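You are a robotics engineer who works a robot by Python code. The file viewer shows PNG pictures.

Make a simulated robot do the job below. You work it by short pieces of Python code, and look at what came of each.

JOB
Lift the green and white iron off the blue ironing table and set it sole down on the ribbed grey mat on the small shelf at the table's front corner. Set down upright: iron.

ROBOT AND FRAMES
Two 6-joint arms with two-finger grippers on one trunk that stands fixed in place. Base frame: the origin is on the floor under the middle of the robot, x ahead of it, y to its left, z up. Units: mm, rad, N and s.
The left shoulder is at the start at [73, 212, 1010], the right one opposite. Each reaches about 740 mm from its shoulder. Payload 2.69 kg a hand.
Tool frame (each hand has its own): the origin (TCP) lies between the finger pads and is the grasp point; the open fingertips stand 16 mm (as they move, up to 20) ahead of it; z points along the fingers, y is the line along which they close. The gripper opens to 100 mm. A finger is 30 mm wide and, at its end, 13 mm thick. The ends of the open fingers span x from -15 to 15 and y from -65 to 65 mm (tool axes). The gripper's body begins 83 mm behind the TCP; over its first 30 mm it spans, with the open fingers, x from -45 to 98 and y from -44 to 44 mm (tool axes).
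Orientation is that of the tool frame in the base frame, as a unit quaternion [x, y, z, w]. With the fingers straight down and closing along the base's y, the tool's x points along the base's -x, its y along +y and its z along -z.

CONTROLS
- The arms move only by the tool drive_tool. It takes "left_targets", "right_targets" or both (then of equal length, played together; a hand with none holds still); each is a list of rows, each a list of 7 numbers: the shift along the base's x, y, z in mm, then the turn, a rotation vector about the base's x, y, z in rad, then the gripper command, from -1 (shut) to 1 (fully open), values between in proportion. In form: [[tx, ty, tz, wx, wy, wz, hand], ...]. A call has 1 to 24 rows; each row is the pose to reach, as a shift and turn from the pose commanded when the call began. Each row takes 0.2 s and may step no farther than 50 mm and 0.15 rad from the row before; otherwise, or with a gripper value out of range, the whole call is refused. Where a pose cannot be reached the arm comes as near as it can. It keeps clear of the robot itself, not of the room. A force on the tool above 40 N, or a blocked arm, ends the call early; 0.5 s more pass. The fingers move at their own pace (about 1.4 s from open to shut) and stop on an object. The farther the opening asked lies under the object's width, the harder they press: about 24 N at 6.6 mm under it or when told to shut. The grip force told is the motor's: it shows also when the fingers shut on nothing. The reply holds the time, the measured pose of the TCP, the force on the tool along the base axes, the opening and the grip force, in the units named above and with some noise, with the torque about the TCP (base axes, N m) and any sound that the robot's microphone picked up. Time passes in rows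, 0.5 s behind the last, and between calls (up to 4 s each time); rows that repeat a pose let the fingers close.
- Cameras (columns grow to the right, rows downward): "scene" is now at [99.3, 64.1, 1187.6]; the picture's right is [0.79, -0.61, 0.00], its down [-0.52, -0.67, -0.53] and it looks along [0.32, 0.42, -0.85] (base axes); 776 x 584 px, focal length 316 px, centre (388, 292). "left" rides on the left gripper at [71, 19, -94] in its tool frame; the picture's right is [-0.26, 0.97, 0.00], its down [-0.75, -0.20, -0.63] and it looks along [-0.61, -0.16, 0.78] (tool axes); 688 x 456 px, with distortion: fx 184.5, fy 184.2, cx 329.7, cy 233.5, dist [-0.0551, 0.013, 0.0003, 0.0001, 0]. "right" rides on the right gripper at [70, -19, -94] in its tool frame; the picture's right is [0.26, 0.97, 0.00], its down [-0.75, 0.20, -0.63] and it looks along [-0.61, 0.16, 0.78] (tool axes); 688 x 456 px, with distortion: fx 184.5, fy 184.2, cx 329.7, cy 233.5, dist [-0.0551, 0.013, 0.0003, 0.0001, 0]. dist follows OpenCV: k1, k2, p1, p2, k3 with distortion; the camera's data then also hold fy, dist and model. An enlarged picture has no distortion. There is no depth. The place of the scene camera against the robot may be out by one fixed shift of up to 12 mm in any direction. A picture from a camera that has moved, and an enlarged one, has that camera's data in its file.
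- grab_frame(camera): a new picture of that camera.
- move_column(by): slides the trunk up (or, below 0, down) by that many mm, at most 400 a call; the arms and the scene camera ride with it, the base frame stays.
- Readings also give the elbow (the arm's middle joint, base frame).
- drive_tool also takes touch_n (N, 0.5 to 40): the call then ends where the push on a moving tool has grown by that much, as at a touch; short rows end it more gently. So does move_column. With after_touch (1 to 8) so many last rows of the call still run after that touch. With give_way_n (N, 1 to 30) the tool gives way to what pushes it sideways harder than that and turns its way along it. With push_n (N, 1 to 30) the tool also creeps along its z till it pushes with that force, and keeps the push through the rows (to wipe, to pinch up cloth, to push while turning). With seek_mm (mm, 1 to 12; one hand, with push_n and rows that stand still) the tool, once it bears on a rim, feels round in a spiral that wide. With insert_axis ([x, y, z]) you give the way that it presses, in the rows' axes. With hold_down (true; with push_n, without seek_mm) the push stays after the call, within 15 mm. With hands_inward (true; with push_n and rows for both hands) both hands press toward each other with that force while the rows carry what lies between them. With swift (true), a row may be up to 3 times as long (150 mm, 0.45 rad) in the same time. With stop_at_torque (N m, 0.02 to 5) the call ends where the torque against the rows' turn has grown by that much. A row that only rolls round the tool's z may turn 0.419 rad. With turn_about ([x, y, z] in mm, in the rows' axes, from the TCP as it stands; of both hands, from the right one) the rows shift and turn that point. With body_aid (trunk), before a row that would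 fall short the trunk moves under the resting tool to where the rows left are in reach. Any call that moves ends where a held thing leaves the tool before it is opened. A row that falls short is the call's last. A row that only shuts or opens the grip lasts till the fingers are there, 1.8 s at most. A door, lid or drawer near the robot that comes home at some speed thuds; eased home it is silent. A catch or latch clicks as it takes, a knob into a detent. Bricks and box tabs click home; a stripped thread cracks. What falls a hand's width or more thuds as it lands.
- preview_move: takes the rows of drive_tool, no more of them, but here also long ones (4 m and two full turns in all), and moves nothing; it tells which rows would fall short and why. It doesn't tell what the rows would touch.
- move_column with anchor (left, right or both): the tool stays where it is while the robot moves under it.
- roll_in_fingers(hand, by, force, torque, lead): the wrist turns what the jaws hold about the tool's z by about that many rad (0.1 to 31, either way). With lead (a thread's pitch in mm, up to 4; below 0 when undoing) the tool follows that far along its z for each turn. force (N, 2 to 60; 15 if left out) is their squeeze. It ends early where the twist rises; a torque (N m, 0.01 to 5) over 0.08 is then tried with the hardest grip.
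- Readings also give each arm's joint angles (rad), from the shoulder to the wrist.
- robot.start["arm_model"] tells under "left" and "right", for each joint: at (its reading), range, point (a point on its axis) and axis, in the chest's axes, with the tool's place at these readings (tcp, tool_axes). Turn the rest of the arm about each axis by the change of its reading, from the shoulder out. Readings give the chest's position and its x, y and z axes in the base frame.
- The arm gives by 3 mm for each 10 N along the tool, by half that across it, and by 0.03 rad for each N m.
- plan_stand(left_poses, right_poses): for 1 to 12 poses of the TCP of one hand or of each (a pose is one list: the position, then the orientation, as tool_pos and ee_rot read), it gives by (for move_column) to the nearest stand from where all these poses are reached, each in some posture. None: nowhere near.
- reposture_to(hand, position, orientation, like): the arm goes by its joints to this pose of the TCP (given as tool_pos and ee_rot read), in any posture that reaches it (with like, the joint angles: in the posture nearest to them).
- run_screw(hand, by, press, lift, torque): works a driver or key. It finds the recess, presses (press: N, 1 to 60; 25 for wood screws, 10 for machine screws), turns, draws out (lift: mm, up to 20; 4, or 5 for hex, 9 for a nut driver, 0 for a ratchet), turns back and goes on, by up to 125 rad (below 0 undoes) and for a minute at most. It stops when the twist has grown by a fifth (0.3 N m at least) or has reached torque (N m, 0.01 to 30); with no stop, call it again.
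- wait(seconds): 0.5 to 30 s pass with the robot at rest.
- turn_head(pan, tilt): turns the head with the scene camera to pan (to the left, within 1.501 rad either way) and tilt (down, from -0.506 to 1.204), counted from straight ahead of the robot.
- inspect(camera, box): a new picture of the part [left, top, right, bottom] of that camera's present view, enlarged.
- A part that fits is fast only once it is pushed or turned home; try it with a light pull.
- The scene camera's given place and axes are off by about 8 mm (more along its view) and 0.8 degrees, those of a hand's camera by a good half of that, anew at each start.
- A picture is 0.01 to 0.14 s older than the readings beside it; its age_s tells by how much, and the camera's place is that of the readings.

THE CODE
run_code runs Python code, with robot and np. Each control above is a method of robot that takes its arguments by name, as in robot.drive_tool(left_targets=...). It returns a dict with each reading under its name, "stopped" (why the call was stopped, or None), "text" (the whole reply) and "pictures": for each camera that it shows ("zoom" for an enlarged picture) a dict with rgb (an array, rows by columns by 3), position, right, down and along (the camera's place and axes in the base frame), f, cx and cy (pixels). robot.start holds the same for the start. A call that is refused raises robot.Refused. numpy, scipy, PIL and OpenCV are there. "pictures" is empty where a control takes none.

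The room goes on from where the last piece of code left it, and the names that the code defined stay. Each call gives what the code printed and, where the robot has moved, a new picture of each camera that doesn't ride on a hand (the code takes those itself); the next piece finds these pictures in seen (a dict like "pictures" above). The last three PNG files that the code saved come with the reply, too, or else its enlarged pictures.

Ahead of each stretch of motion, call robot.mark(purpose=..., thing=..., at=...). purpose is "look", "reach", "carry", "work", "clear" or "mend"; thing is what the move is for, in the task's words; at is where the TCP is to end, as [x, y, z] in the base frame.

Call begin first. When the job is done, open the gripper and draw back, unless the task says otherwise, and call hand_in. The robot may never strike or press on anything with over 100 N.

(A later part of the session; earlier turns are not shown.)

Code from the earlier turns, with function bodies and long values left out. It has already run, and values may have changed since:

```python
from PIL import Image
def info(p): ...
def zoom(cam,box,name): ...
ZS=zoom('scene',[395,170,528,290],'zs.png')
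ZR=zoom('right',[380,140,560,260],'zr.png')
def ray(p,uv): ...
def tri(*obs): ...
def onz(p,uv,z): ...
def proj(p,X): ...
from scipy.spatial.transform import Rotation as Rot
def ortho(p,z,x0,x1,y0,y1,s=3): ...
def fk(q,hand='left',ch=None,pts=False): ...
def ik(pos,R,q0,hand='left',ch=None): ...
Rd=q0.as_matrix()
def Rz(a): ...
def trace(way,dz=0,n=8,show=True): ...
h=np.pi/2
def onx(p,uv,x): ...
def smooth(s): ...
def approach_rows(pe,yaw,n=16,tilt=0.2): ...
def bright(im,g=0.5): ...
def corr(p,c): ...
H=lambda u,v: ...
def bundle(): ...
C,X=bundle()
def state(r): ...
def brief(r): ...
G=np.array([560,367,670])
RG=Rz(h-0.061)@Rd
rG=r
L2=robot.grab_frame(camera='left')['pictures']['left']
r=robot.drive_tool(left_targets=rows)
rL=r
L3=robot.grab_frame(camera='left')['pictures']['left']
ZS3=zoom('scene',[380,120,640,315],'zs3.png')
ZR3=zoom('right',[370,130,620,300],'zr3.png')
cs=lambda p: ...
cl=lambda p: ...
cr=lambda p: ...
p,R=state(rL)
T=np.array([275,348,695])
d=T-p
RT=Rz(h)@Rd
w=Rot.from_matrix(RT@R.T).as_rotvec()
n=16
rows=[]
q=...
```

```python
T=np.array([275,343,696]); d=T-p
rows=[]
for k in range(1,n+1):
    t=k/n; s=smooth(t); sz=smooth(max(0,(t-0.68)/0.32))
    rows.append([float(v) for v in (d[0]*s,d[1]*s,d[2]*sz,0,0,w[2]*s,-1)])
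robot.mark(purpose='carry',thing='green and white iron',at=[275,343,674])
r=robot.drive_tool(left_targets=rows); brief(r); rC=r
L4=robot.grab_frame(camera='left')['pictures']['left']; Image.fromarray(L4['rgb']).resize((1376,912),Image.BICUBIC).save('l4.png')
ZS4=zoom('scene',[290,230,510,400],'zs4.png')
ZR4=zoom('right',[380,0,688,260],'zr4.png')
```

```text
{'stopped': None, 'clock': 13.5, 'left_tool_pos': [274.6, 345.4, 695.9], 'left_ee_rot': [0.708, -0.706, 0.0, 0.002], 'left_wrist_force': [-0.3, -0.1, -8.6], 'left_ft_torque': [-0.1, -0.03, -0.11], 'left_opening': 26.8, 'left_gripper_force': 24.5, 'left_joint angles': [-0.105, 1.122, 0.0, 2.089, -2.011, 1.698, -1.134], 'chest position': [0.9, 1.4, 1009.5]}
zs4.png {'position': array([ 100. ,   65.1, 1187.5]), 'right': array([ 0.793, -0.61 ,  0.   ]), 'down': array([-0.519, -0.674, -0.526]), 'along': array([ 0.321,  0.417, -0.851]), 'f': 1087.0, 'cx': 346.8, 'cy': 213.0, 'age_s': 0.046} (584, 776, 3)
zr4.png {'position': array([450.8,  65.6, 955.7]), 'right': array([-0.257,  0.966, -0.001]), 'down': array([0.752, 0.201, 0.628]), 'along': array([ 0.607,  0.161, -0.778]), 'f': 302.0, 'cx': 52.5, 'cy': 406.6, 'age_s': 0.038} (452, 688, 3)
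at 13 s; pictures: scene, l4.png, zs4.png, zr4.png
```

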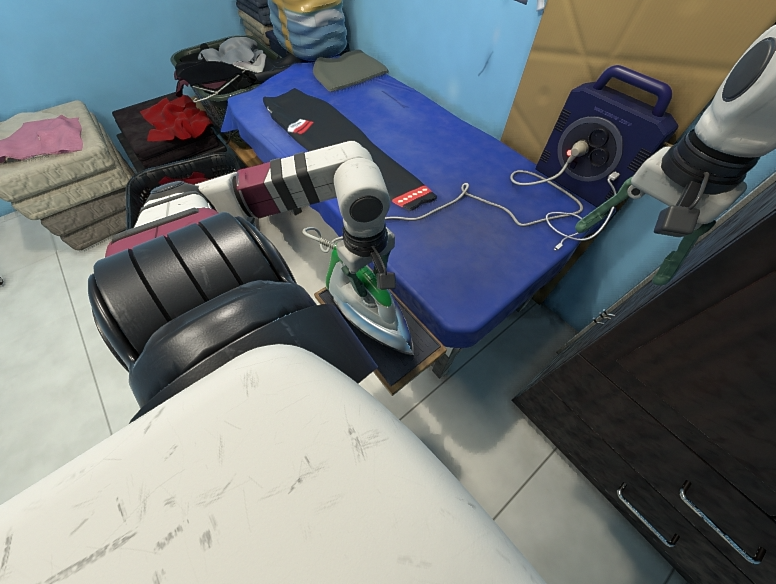

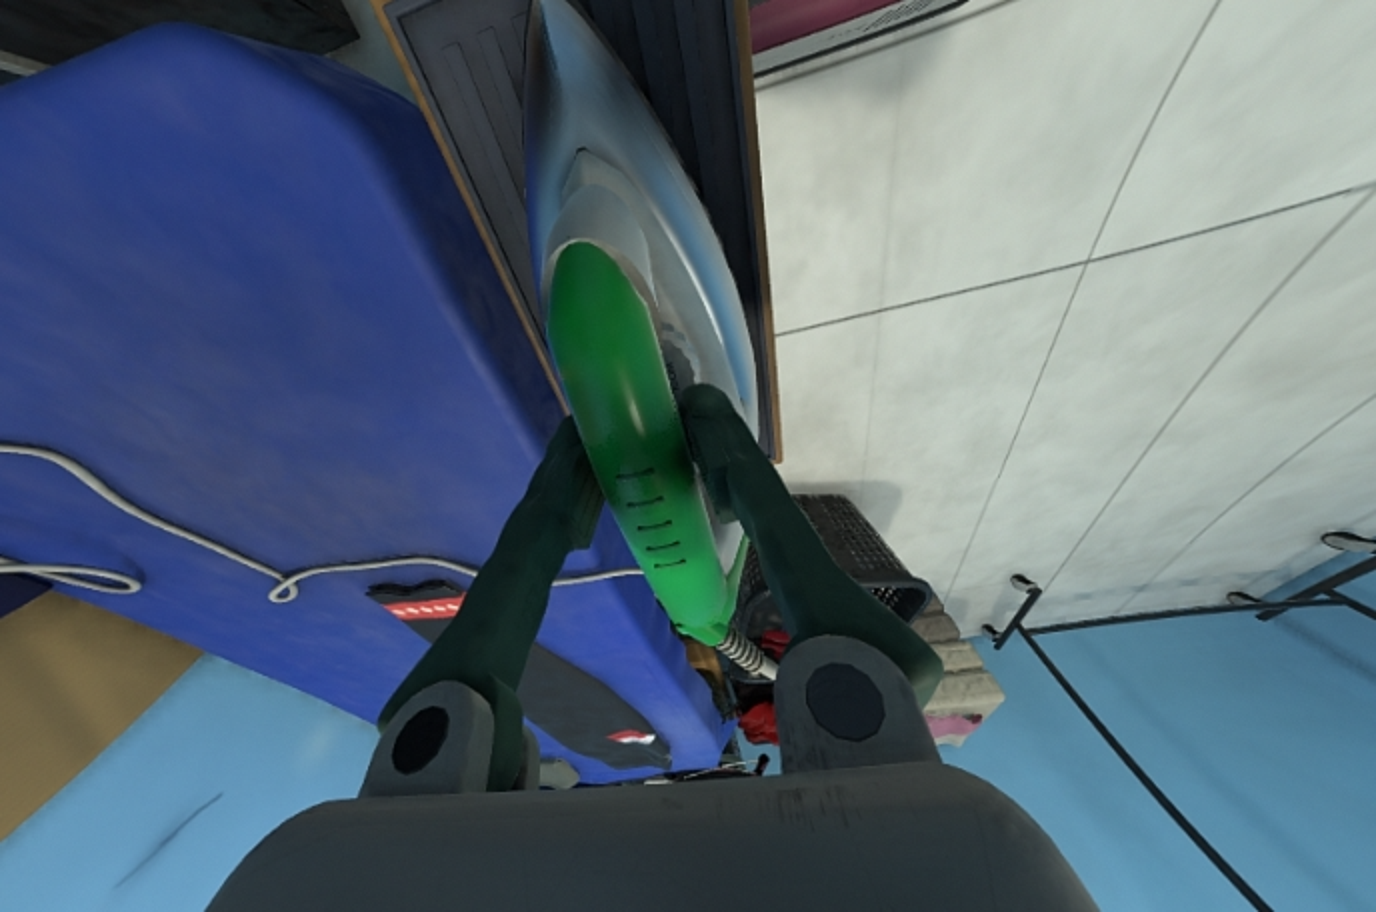

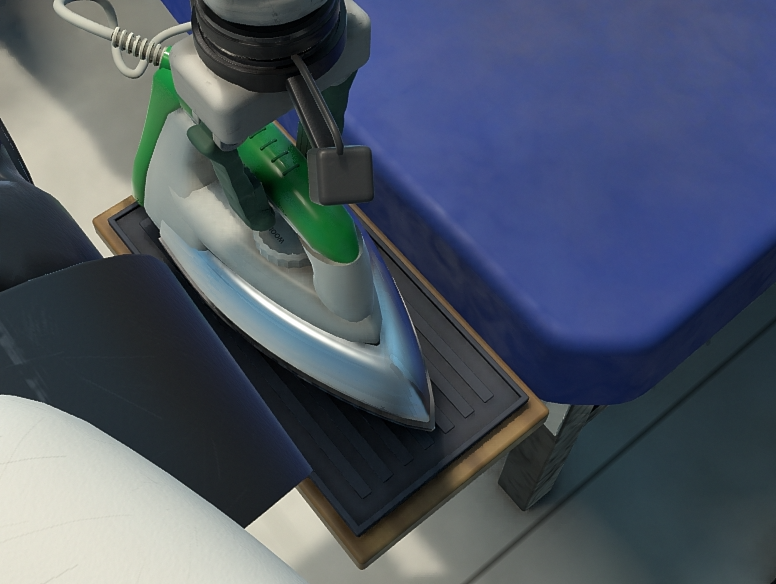

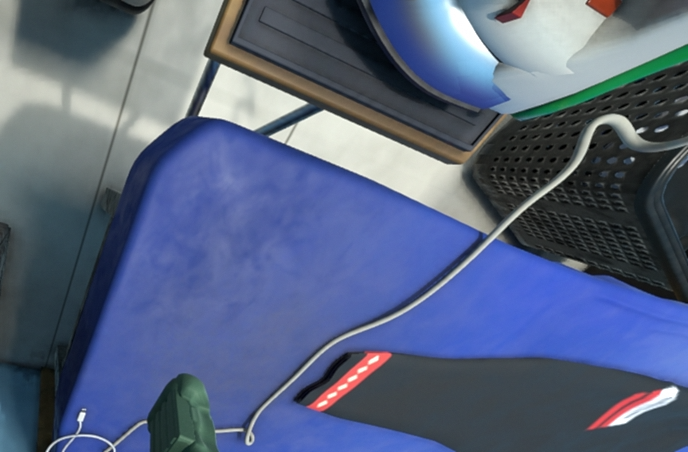

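```python
pC,RC=state(rC); pG,RGm=state(rG)
def inhand(Xw,p=pC,R=RC): return p+R@RGm.T@(np.array(Xw)-pG)
for nm,Xw in [('tip',X['tip']),('apex',X['apex']),('solerear',[512.2,442.1,565.8]),('heel',[517,475,573])]:
    Y=inhand(Xw); print(nm,Y.round(1),'scene px',proj(cs(ZS4),Y).round(),'left px',(2*proj(cl(L4),Y)).round())
print('apex tri',tri((cs(ZS4),(379,345)),(cl(L4),(582/2,149/2))))
print('tip',onz(cs(ZS4),(433,430),592),'sole rear',onz(cs(ZS4),(161,248),591),onz(cr(ZR4),(478,111),591))
print('mat D',onz(cl(L4),(385/2,8/2),568),onz(cs(ZS4),(529,398),568),onz(cr(ZR4),(232,42),568),'A',onz(cs(ZS4),(360,535),568),'B',onz(cs(ZS4),(109,218),567))
Image.fromarray(np.vstack([bright(ortho(cl(L4),567,180,370,170,490),0.6),bright(ortho(cl(L4),592,180,370,170,490),0.6)])).save('o.png')
```

```text
tip [275.2 209.  591.7] scene px [431. 428.] left px [544. -25.]
apex [275.1 259.4 623.3] scene px [377. 343.] left px [584. 149.]
solerear [223.  417.2 591.1] scene px [159. 235.] left px [759. 430.]
heel [225.8 450.3 598.2] scene px [133. 193.] left px [761. 476.]
apex tri (array([276.1, 258.9, 620.1]), [0.1, 0.1])
tip [275.4 207.4 592. ] sole rear [218.8 407.9 591. ] [327. 418. 591.]
mat D [343.1 192.  568. ] [342.  192.4 568. ] [340.9 195.3 568. ] A [208.8 191.4 568. ] B [208.9 463.2 567. ]
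at 13 s; pictures: o.png
```

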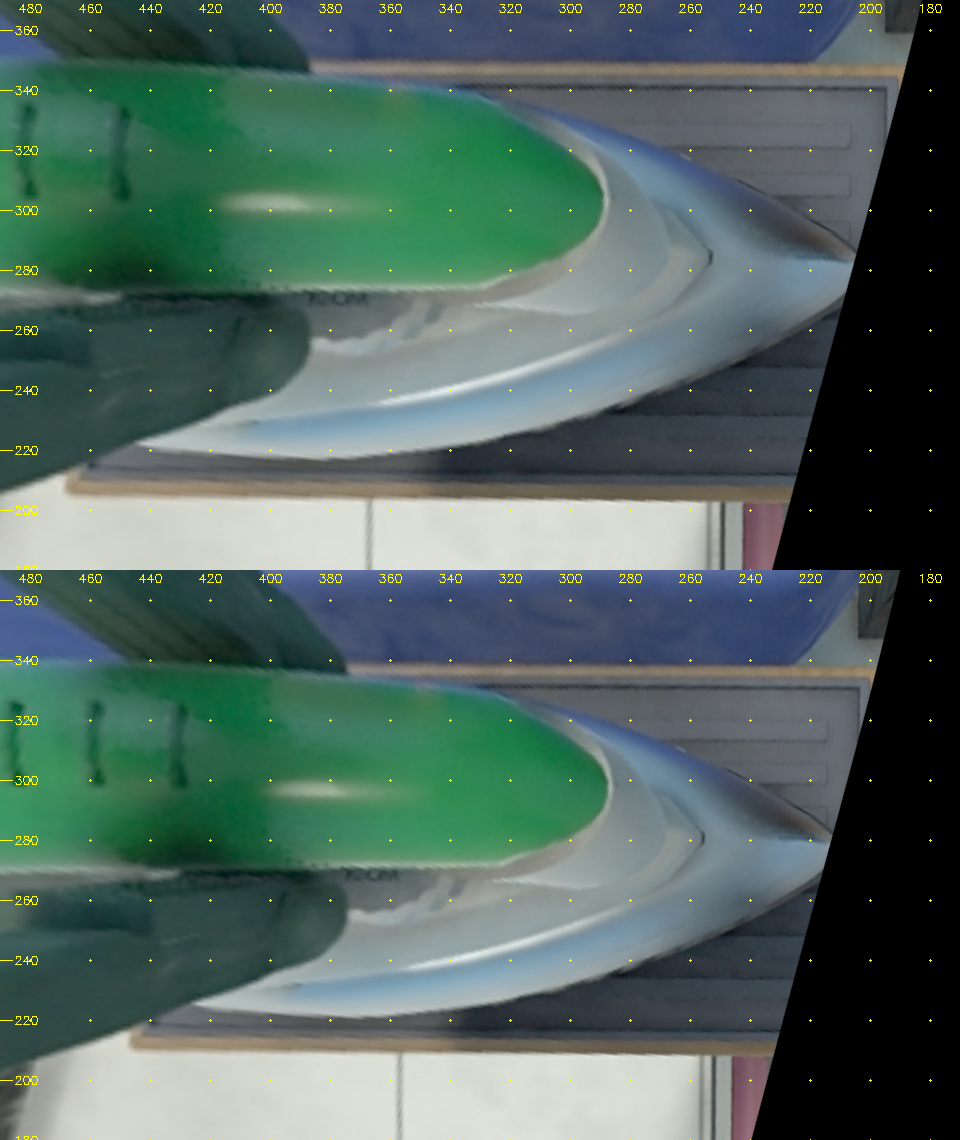

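```python
zs=[-4,-9,-14,-17,-19,-20.5,-22,-23.5,-25,-26.5,-28,-29.5,-31]
rows=[[1.2*min(1,(i+1)/3),-1.5*min(1,(i+1)/3),z,0,0,0,-1] for i,z in enumerate(zs)]
robot.mark(purpose='carry',thing='green and white iron',at=[276,344,673])
r=robot.drive_tool(left_targets=rows,touch_n=6); print(r['text']); rP=r
L5=robot.grab_frame(camera='left')['pictures']['left']; Image.fromarray(L5['rgb']).save('l5.png')
ZS5=zoom('scene',[290,230,510,400],'zs5.png')
ZR5=zoom('right',[400,0,670,170],'zr5.png')
```

```text
clock: 15.8
left_tool_pos: [276.6, 341.9, 675.8]
left_ee_rot: [0.707, -0.707, -0.002, 0.0]
left_wrist_force: [0.4, -1.1, -7.3]
left_ft_torque: [-0.04, -0.02, -0.12]
left_opening: 26.8
left_gripper_force: 23.7
left_joint angles: [-0.112, 1.037, 0.0, 2.058, -2.096, 1.716, -1.183]
left_elbow: [70.7, 460.7, 861.1]
right_tool_pos: [519.8, 82.4, 861.2]
right_ee_rot: [0.001, 1.0, -0.001, -0.001]
right_wrist_force: [-0.1, 0.2, -0.3]
right_ft_torque: [0.02, 0.0, 0.02]
right_opening: 99.8
right_gripper_force: 0.1
right_joint angles: [1.564, -0.141, 0.0, 0.473, -2.859, 1.894, -2.59]
right_elbow: [350.8, -79.6, 1015.7]
left joints allow a turn about the tool's z of: [1.745, -4.189]
trunk travel left (down, up): [-568.0, 372.0]
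chest position: [0.8, 1.0, 1009.4]
chest axes: [[1.0, 0.0, -0.0007], [0.0, 1.0, -0.0008], [0.0007, 0.0008, 1.0]]
head pan, tilt: [0.915, 1.016]
stopped in row 9 (left hand): the force on the tool changed by as much as was asked; the commanded pose now lies on the row's line, as far along as the tool got
zs5.png {'position': array([  99.9,   64.7, 1187.4]), 'right': array([ 0.793, -0.61 , -0.   ]), 'down': array([-0.518, -0.674, -0.526]), 'along': array([ 0.321,  0.417, -0.851]), 'f': 1087.0, 'cx': 346.8, 'cy': 213.0, 'age_s': 0.043} (584, 776, 3)
zr5.png {'position': array([450.7,  65.5, 955.8]), 'right': array([-0.258,  0.966, -0.   ]), 'down': array([0.752, 0.201, 0.628]), 'along': array([ 0.607,  0.162, -0.778]), 'f': 453.2, 'cx': -172.4, 'cy': 610.7, 'age_s': 0.034} (452, 688, 3)
at 16 s; pictures: scene, l5.png, zs5.png, zr5.png
```

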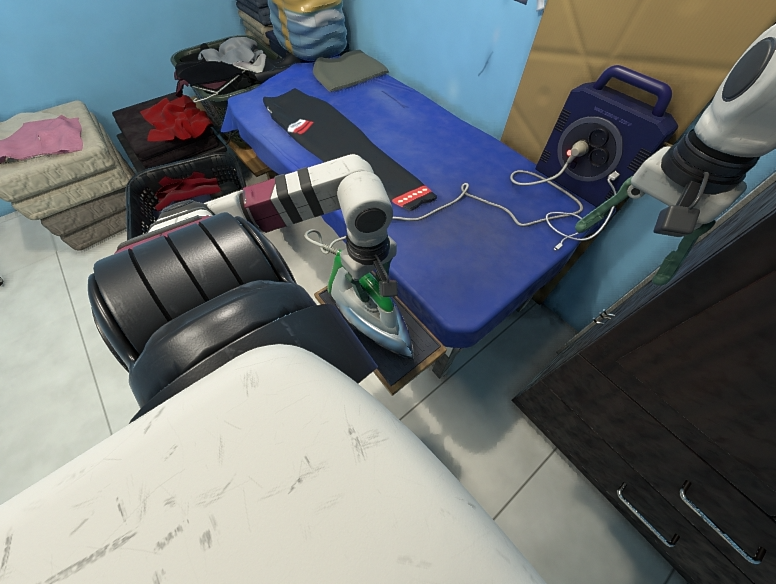

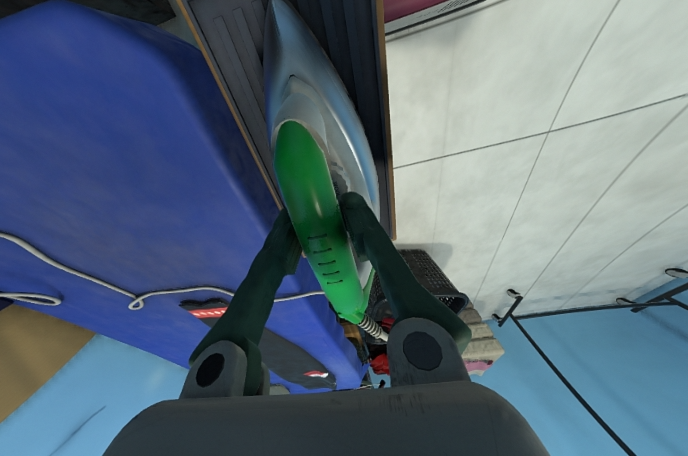

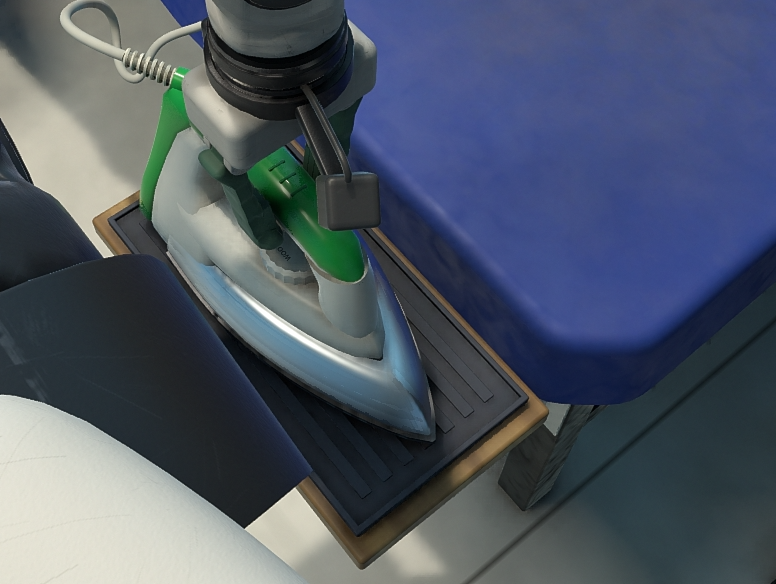

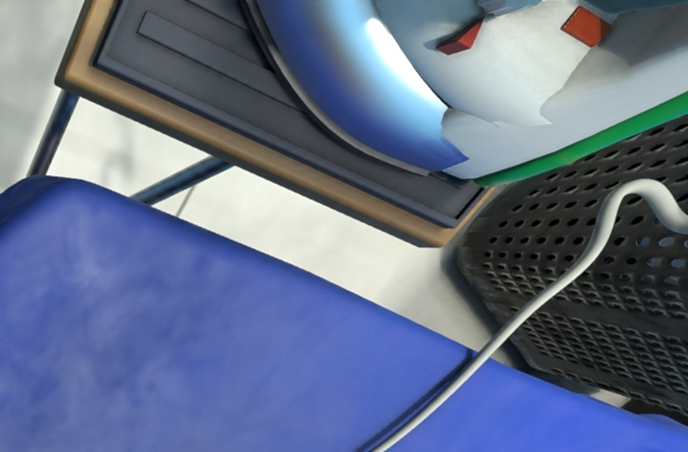

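```python
r=robot.drive_tool(left_targets=[[0,0,-1.2,0,0,0,-1],[0,0,-2.4,0,0,0,-1]]); brief(r)
if r['left_wrist_force'][2]>-4:
    rows=[[0,0,0,0,0,0,0.4]]+[[0,0,float(115*smooth(k/8)),0,0,0,float(0.4+0.6*min(1,k/4))] for k in range(1,9)]
    pv=robot.preview_move(left_targets=rows)['text']; print(pv)
    if 'every row' in pv:
        robot.mark(purpose='clear',thing='green and white iron',at=[277,342,789])
        r=robot.drive_tool(left_targets=rows); print(r['text'])
L6=robot.grab_frame(camera='left')['pictures']['left']; Image.fromarray(L6['rgb']).resize((1376,912),Image.BICUBIC).save('l6.png')
ZS6=zoom('scene',[290,230,510,400],'zs6.png')
ZR6=zoom('right',[400,0,670,170],'zr6.png')
```

```text
{'stopped': None, 'clock': 16.3, 'left_tool_pos': [276.5, 341.6, 675.5], 'left_ee_rot': [-0.707, 0.707, 0.003, 0.001], 'left_wrist_force': [2.2, 0.8, -3.8], 'left_ft_torque': [0.02, 0.05, -0.11], 'left_opening': 26.8, 'left_gripper_force': 24.1, 'left_joint angles': [-0.11, 1.031, 0.0, 2.059, -2.103, 1.721, -1.183], 'chest position': [0.7, 0.6, 1011.2]}
every row is in reach
clock: 20.2
left_tool_pos: [276.2, 340.0, 787.7]
left_ee_rot: [-0.706, 0.708, 0.0, -0.001]
left_wrist_force: [-0.5, 0.6, 0.0]
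left_ft_torque: [0.0, -0.02, -0.02]
left_opening: 99.7
left_gripper_force: 0.1
left_joint angles: [0.021, 1.449, 0.0, 2.169, -1.66, 1.658, -0.97]
left_elbow: [101.4, 496.2, 977.1]
right_tool_pos: [520.8, 82.4, 861.8]
right_ee_rot: [0.001, 1.0, 0.0, 0.0]
right_wrist_force: [-0.4, -0.1, 0.1]
right_ft_torque: [0.02, 0.01, -0.01]
right_opening: 99.8
right_gripper_force: 0.1
right_joint angles: [1.564, -0.141, 0.0, 0.475, -2.859, 1.895, -2.59]
right_elbow: [350.3, -80.0, 1017.6]
left joints allow a turn about the tool's z of: [1.92, -3.84]
trunk travel left (down, up): [-568.0, 372.0]
chest position: [0.3, 0.3, 1011.1]
chest axes: [[1.0, 0.0, -0.0001], [0.0, 1.0, -0.0002], [0.0001, 0.0002, 1.0]]
head pan, tilt: [0.915, 1.016]
zs6.png {'position': array([  99.3,   64.1, 1187.6]), 'right': array([ 0.793, -0.61 ,  0.   ]), 'down': array([-0.518, -0.674, -0.527]), 'along': array([ 0.321,  0.417, -0.85 ]), 'f': 1087.0, 'cx': 346.8, 'cy': 213.0, 'age_s': 0.04} (584, 776, 3)
zr6.png {'position': array([451.2,  63.2, 955.8]), 'right': array([-0.258,  0.966, -0.001]), 'down': array([0.751, 0.201, 0.629]), 'along': array([ 0.608,  0.162, -0.777]), 'f': 453.2, 'cx': -172.4, 'cy': 610.7, 'age_s': 0.032} (452, 688, 3)
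at 20 s; pictures: scene, l6.png, zs6.png, zr6.png
```

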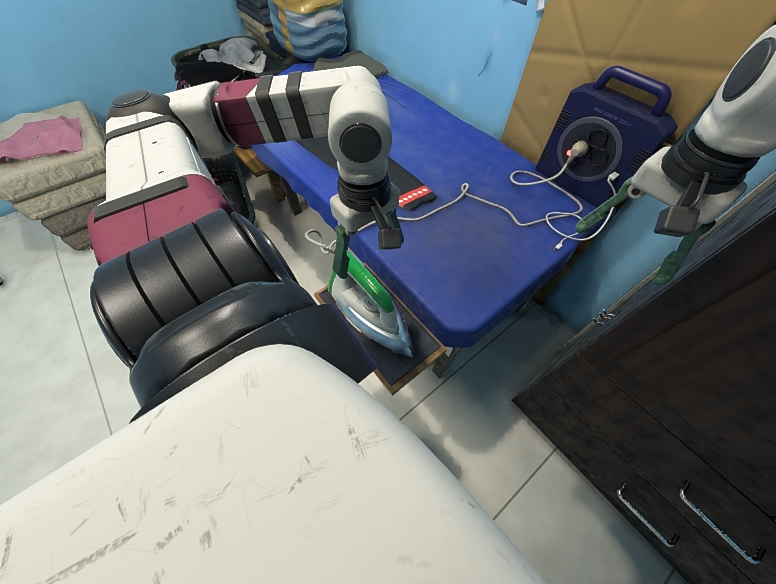

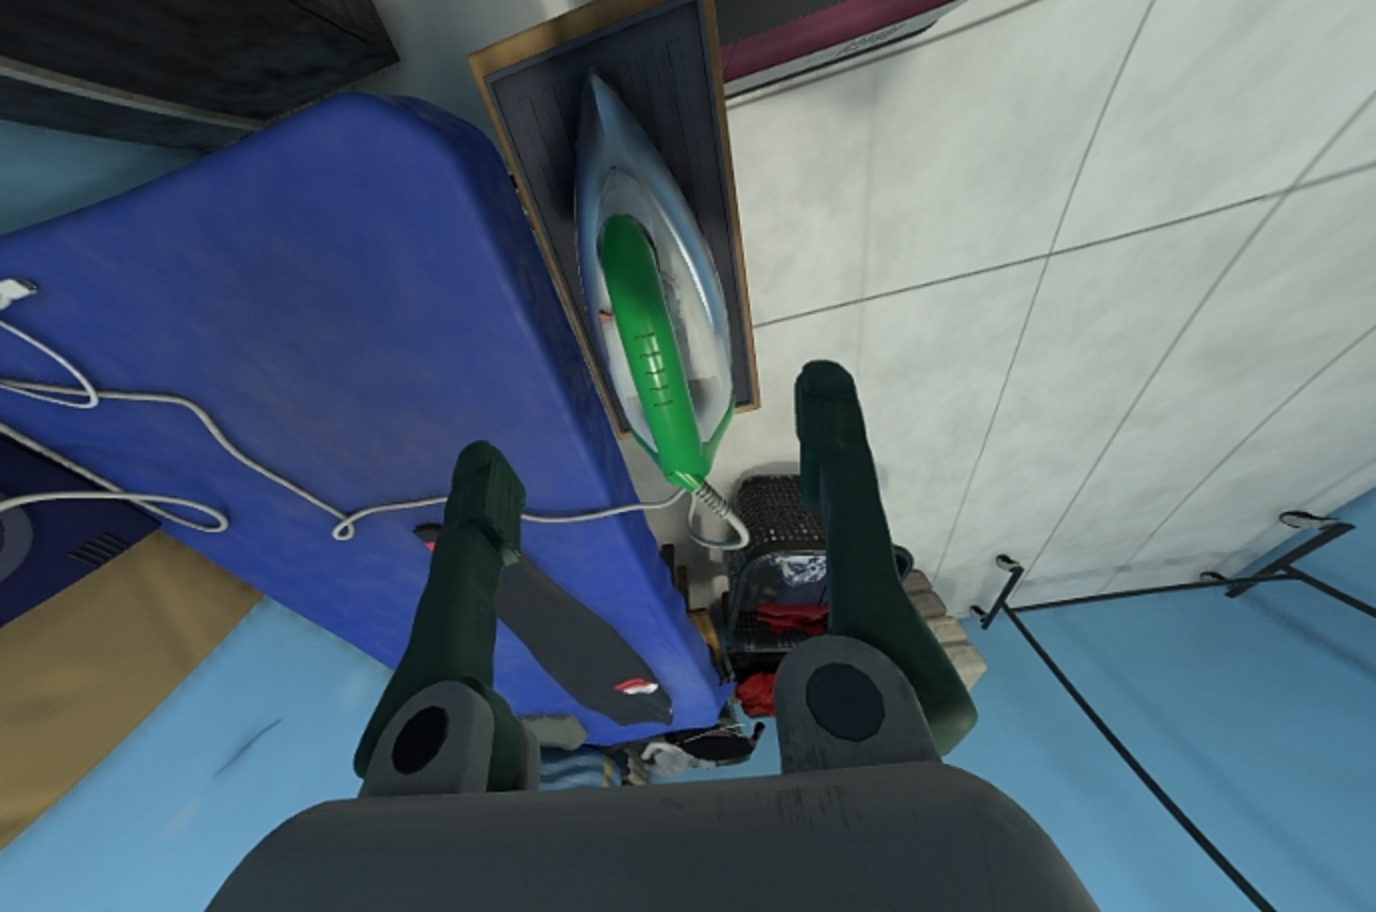

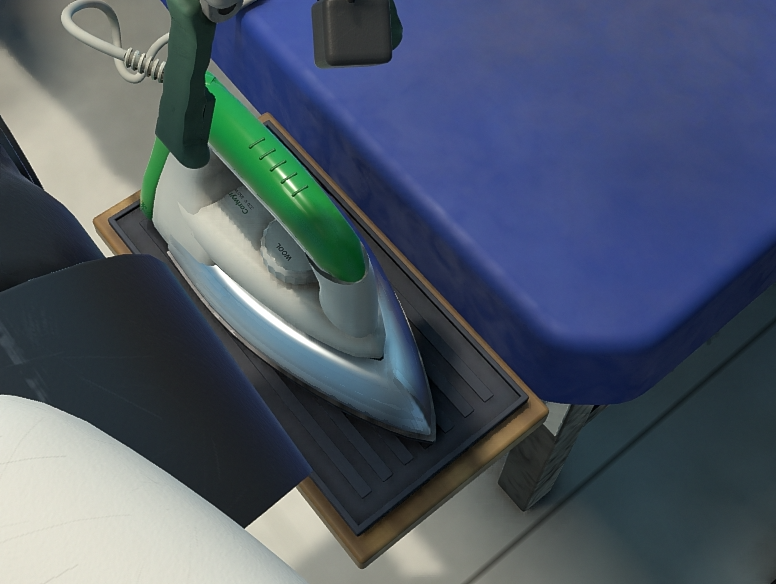

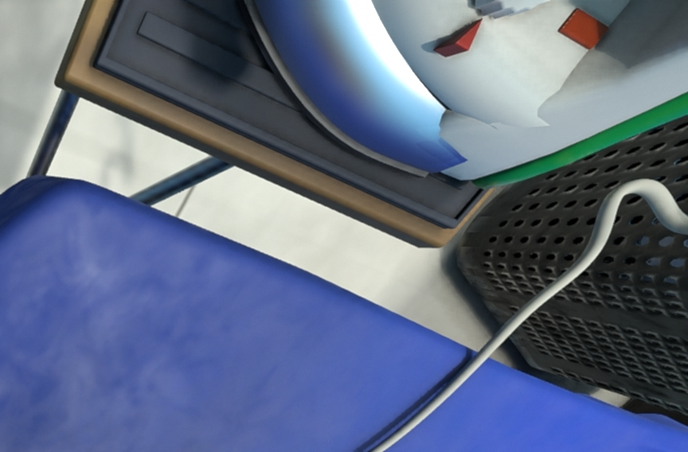

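```python
print('tip',tri((cs(ZS6),(435,440)),(cl(L6),(593/2,68/2))))
print('sole rear corners',onz(cs(ZS6),(167,253),571),onz(cr(ZR6),(427,175),571))
Image.fromarray(bright(ortho(cl(L6),569,180,370,170,490),0.6)).save('o.png')
Z7=zoom('scene',[380,60,680,290],'z7.png')
```

```text
tip (array([277.8, 206.6, 572.2]), [0.3, 0.3])
sole rear corners [223.7 413.7 571. ] [329.6 415.7 571. ]
z7.png {'position': array([  99.3,   64.1, 1187.6]), 'right': array([ 0.793, -0.61 ,  0.   ]), 'down': array([-0.518, -0.674, -0.527]), 'along': array([ 0.321,  0.417, -0.85 ]), 'f': 803.5, 'cx': 27.4, 'cy': 589.1, 'age_s': 0.04} (584, 776, 3)
at 20 s; pictures: o.png, z7.png
```

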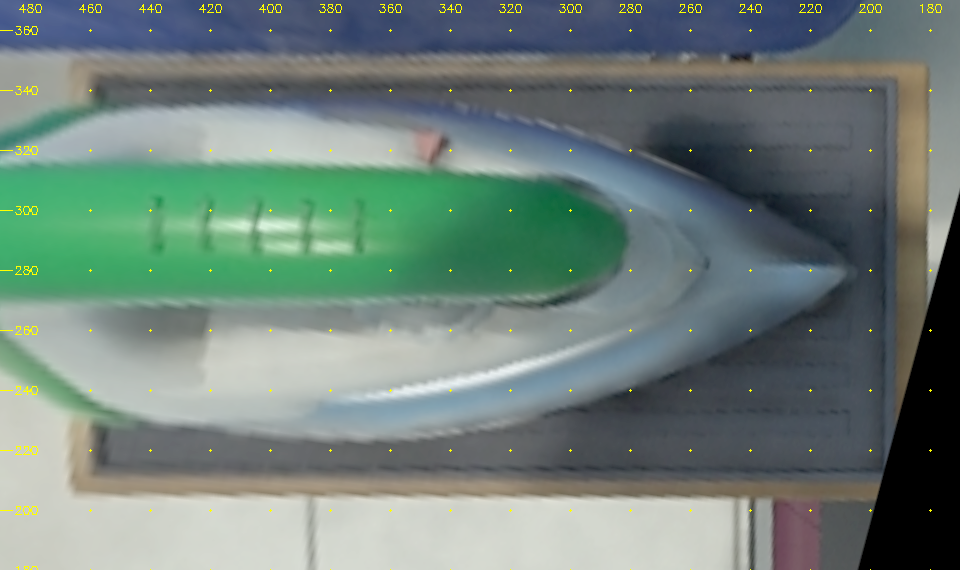

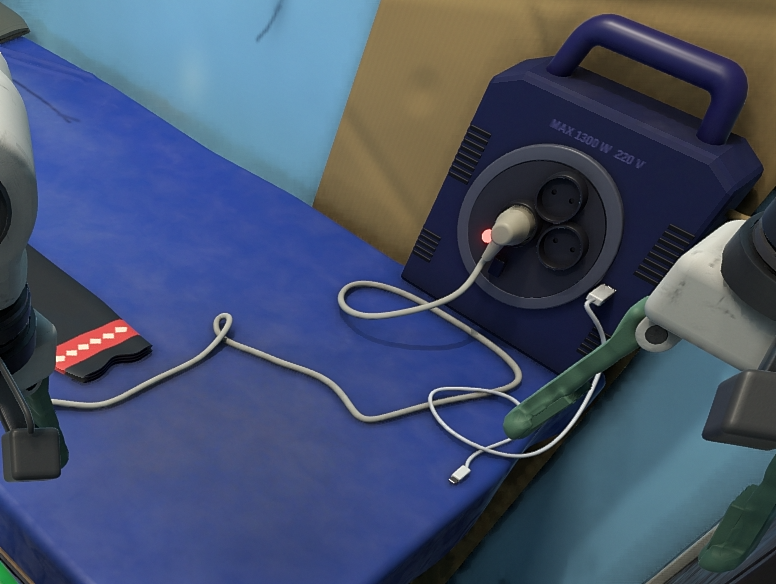

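Request:
hand_in()

```text
Handed in.
```

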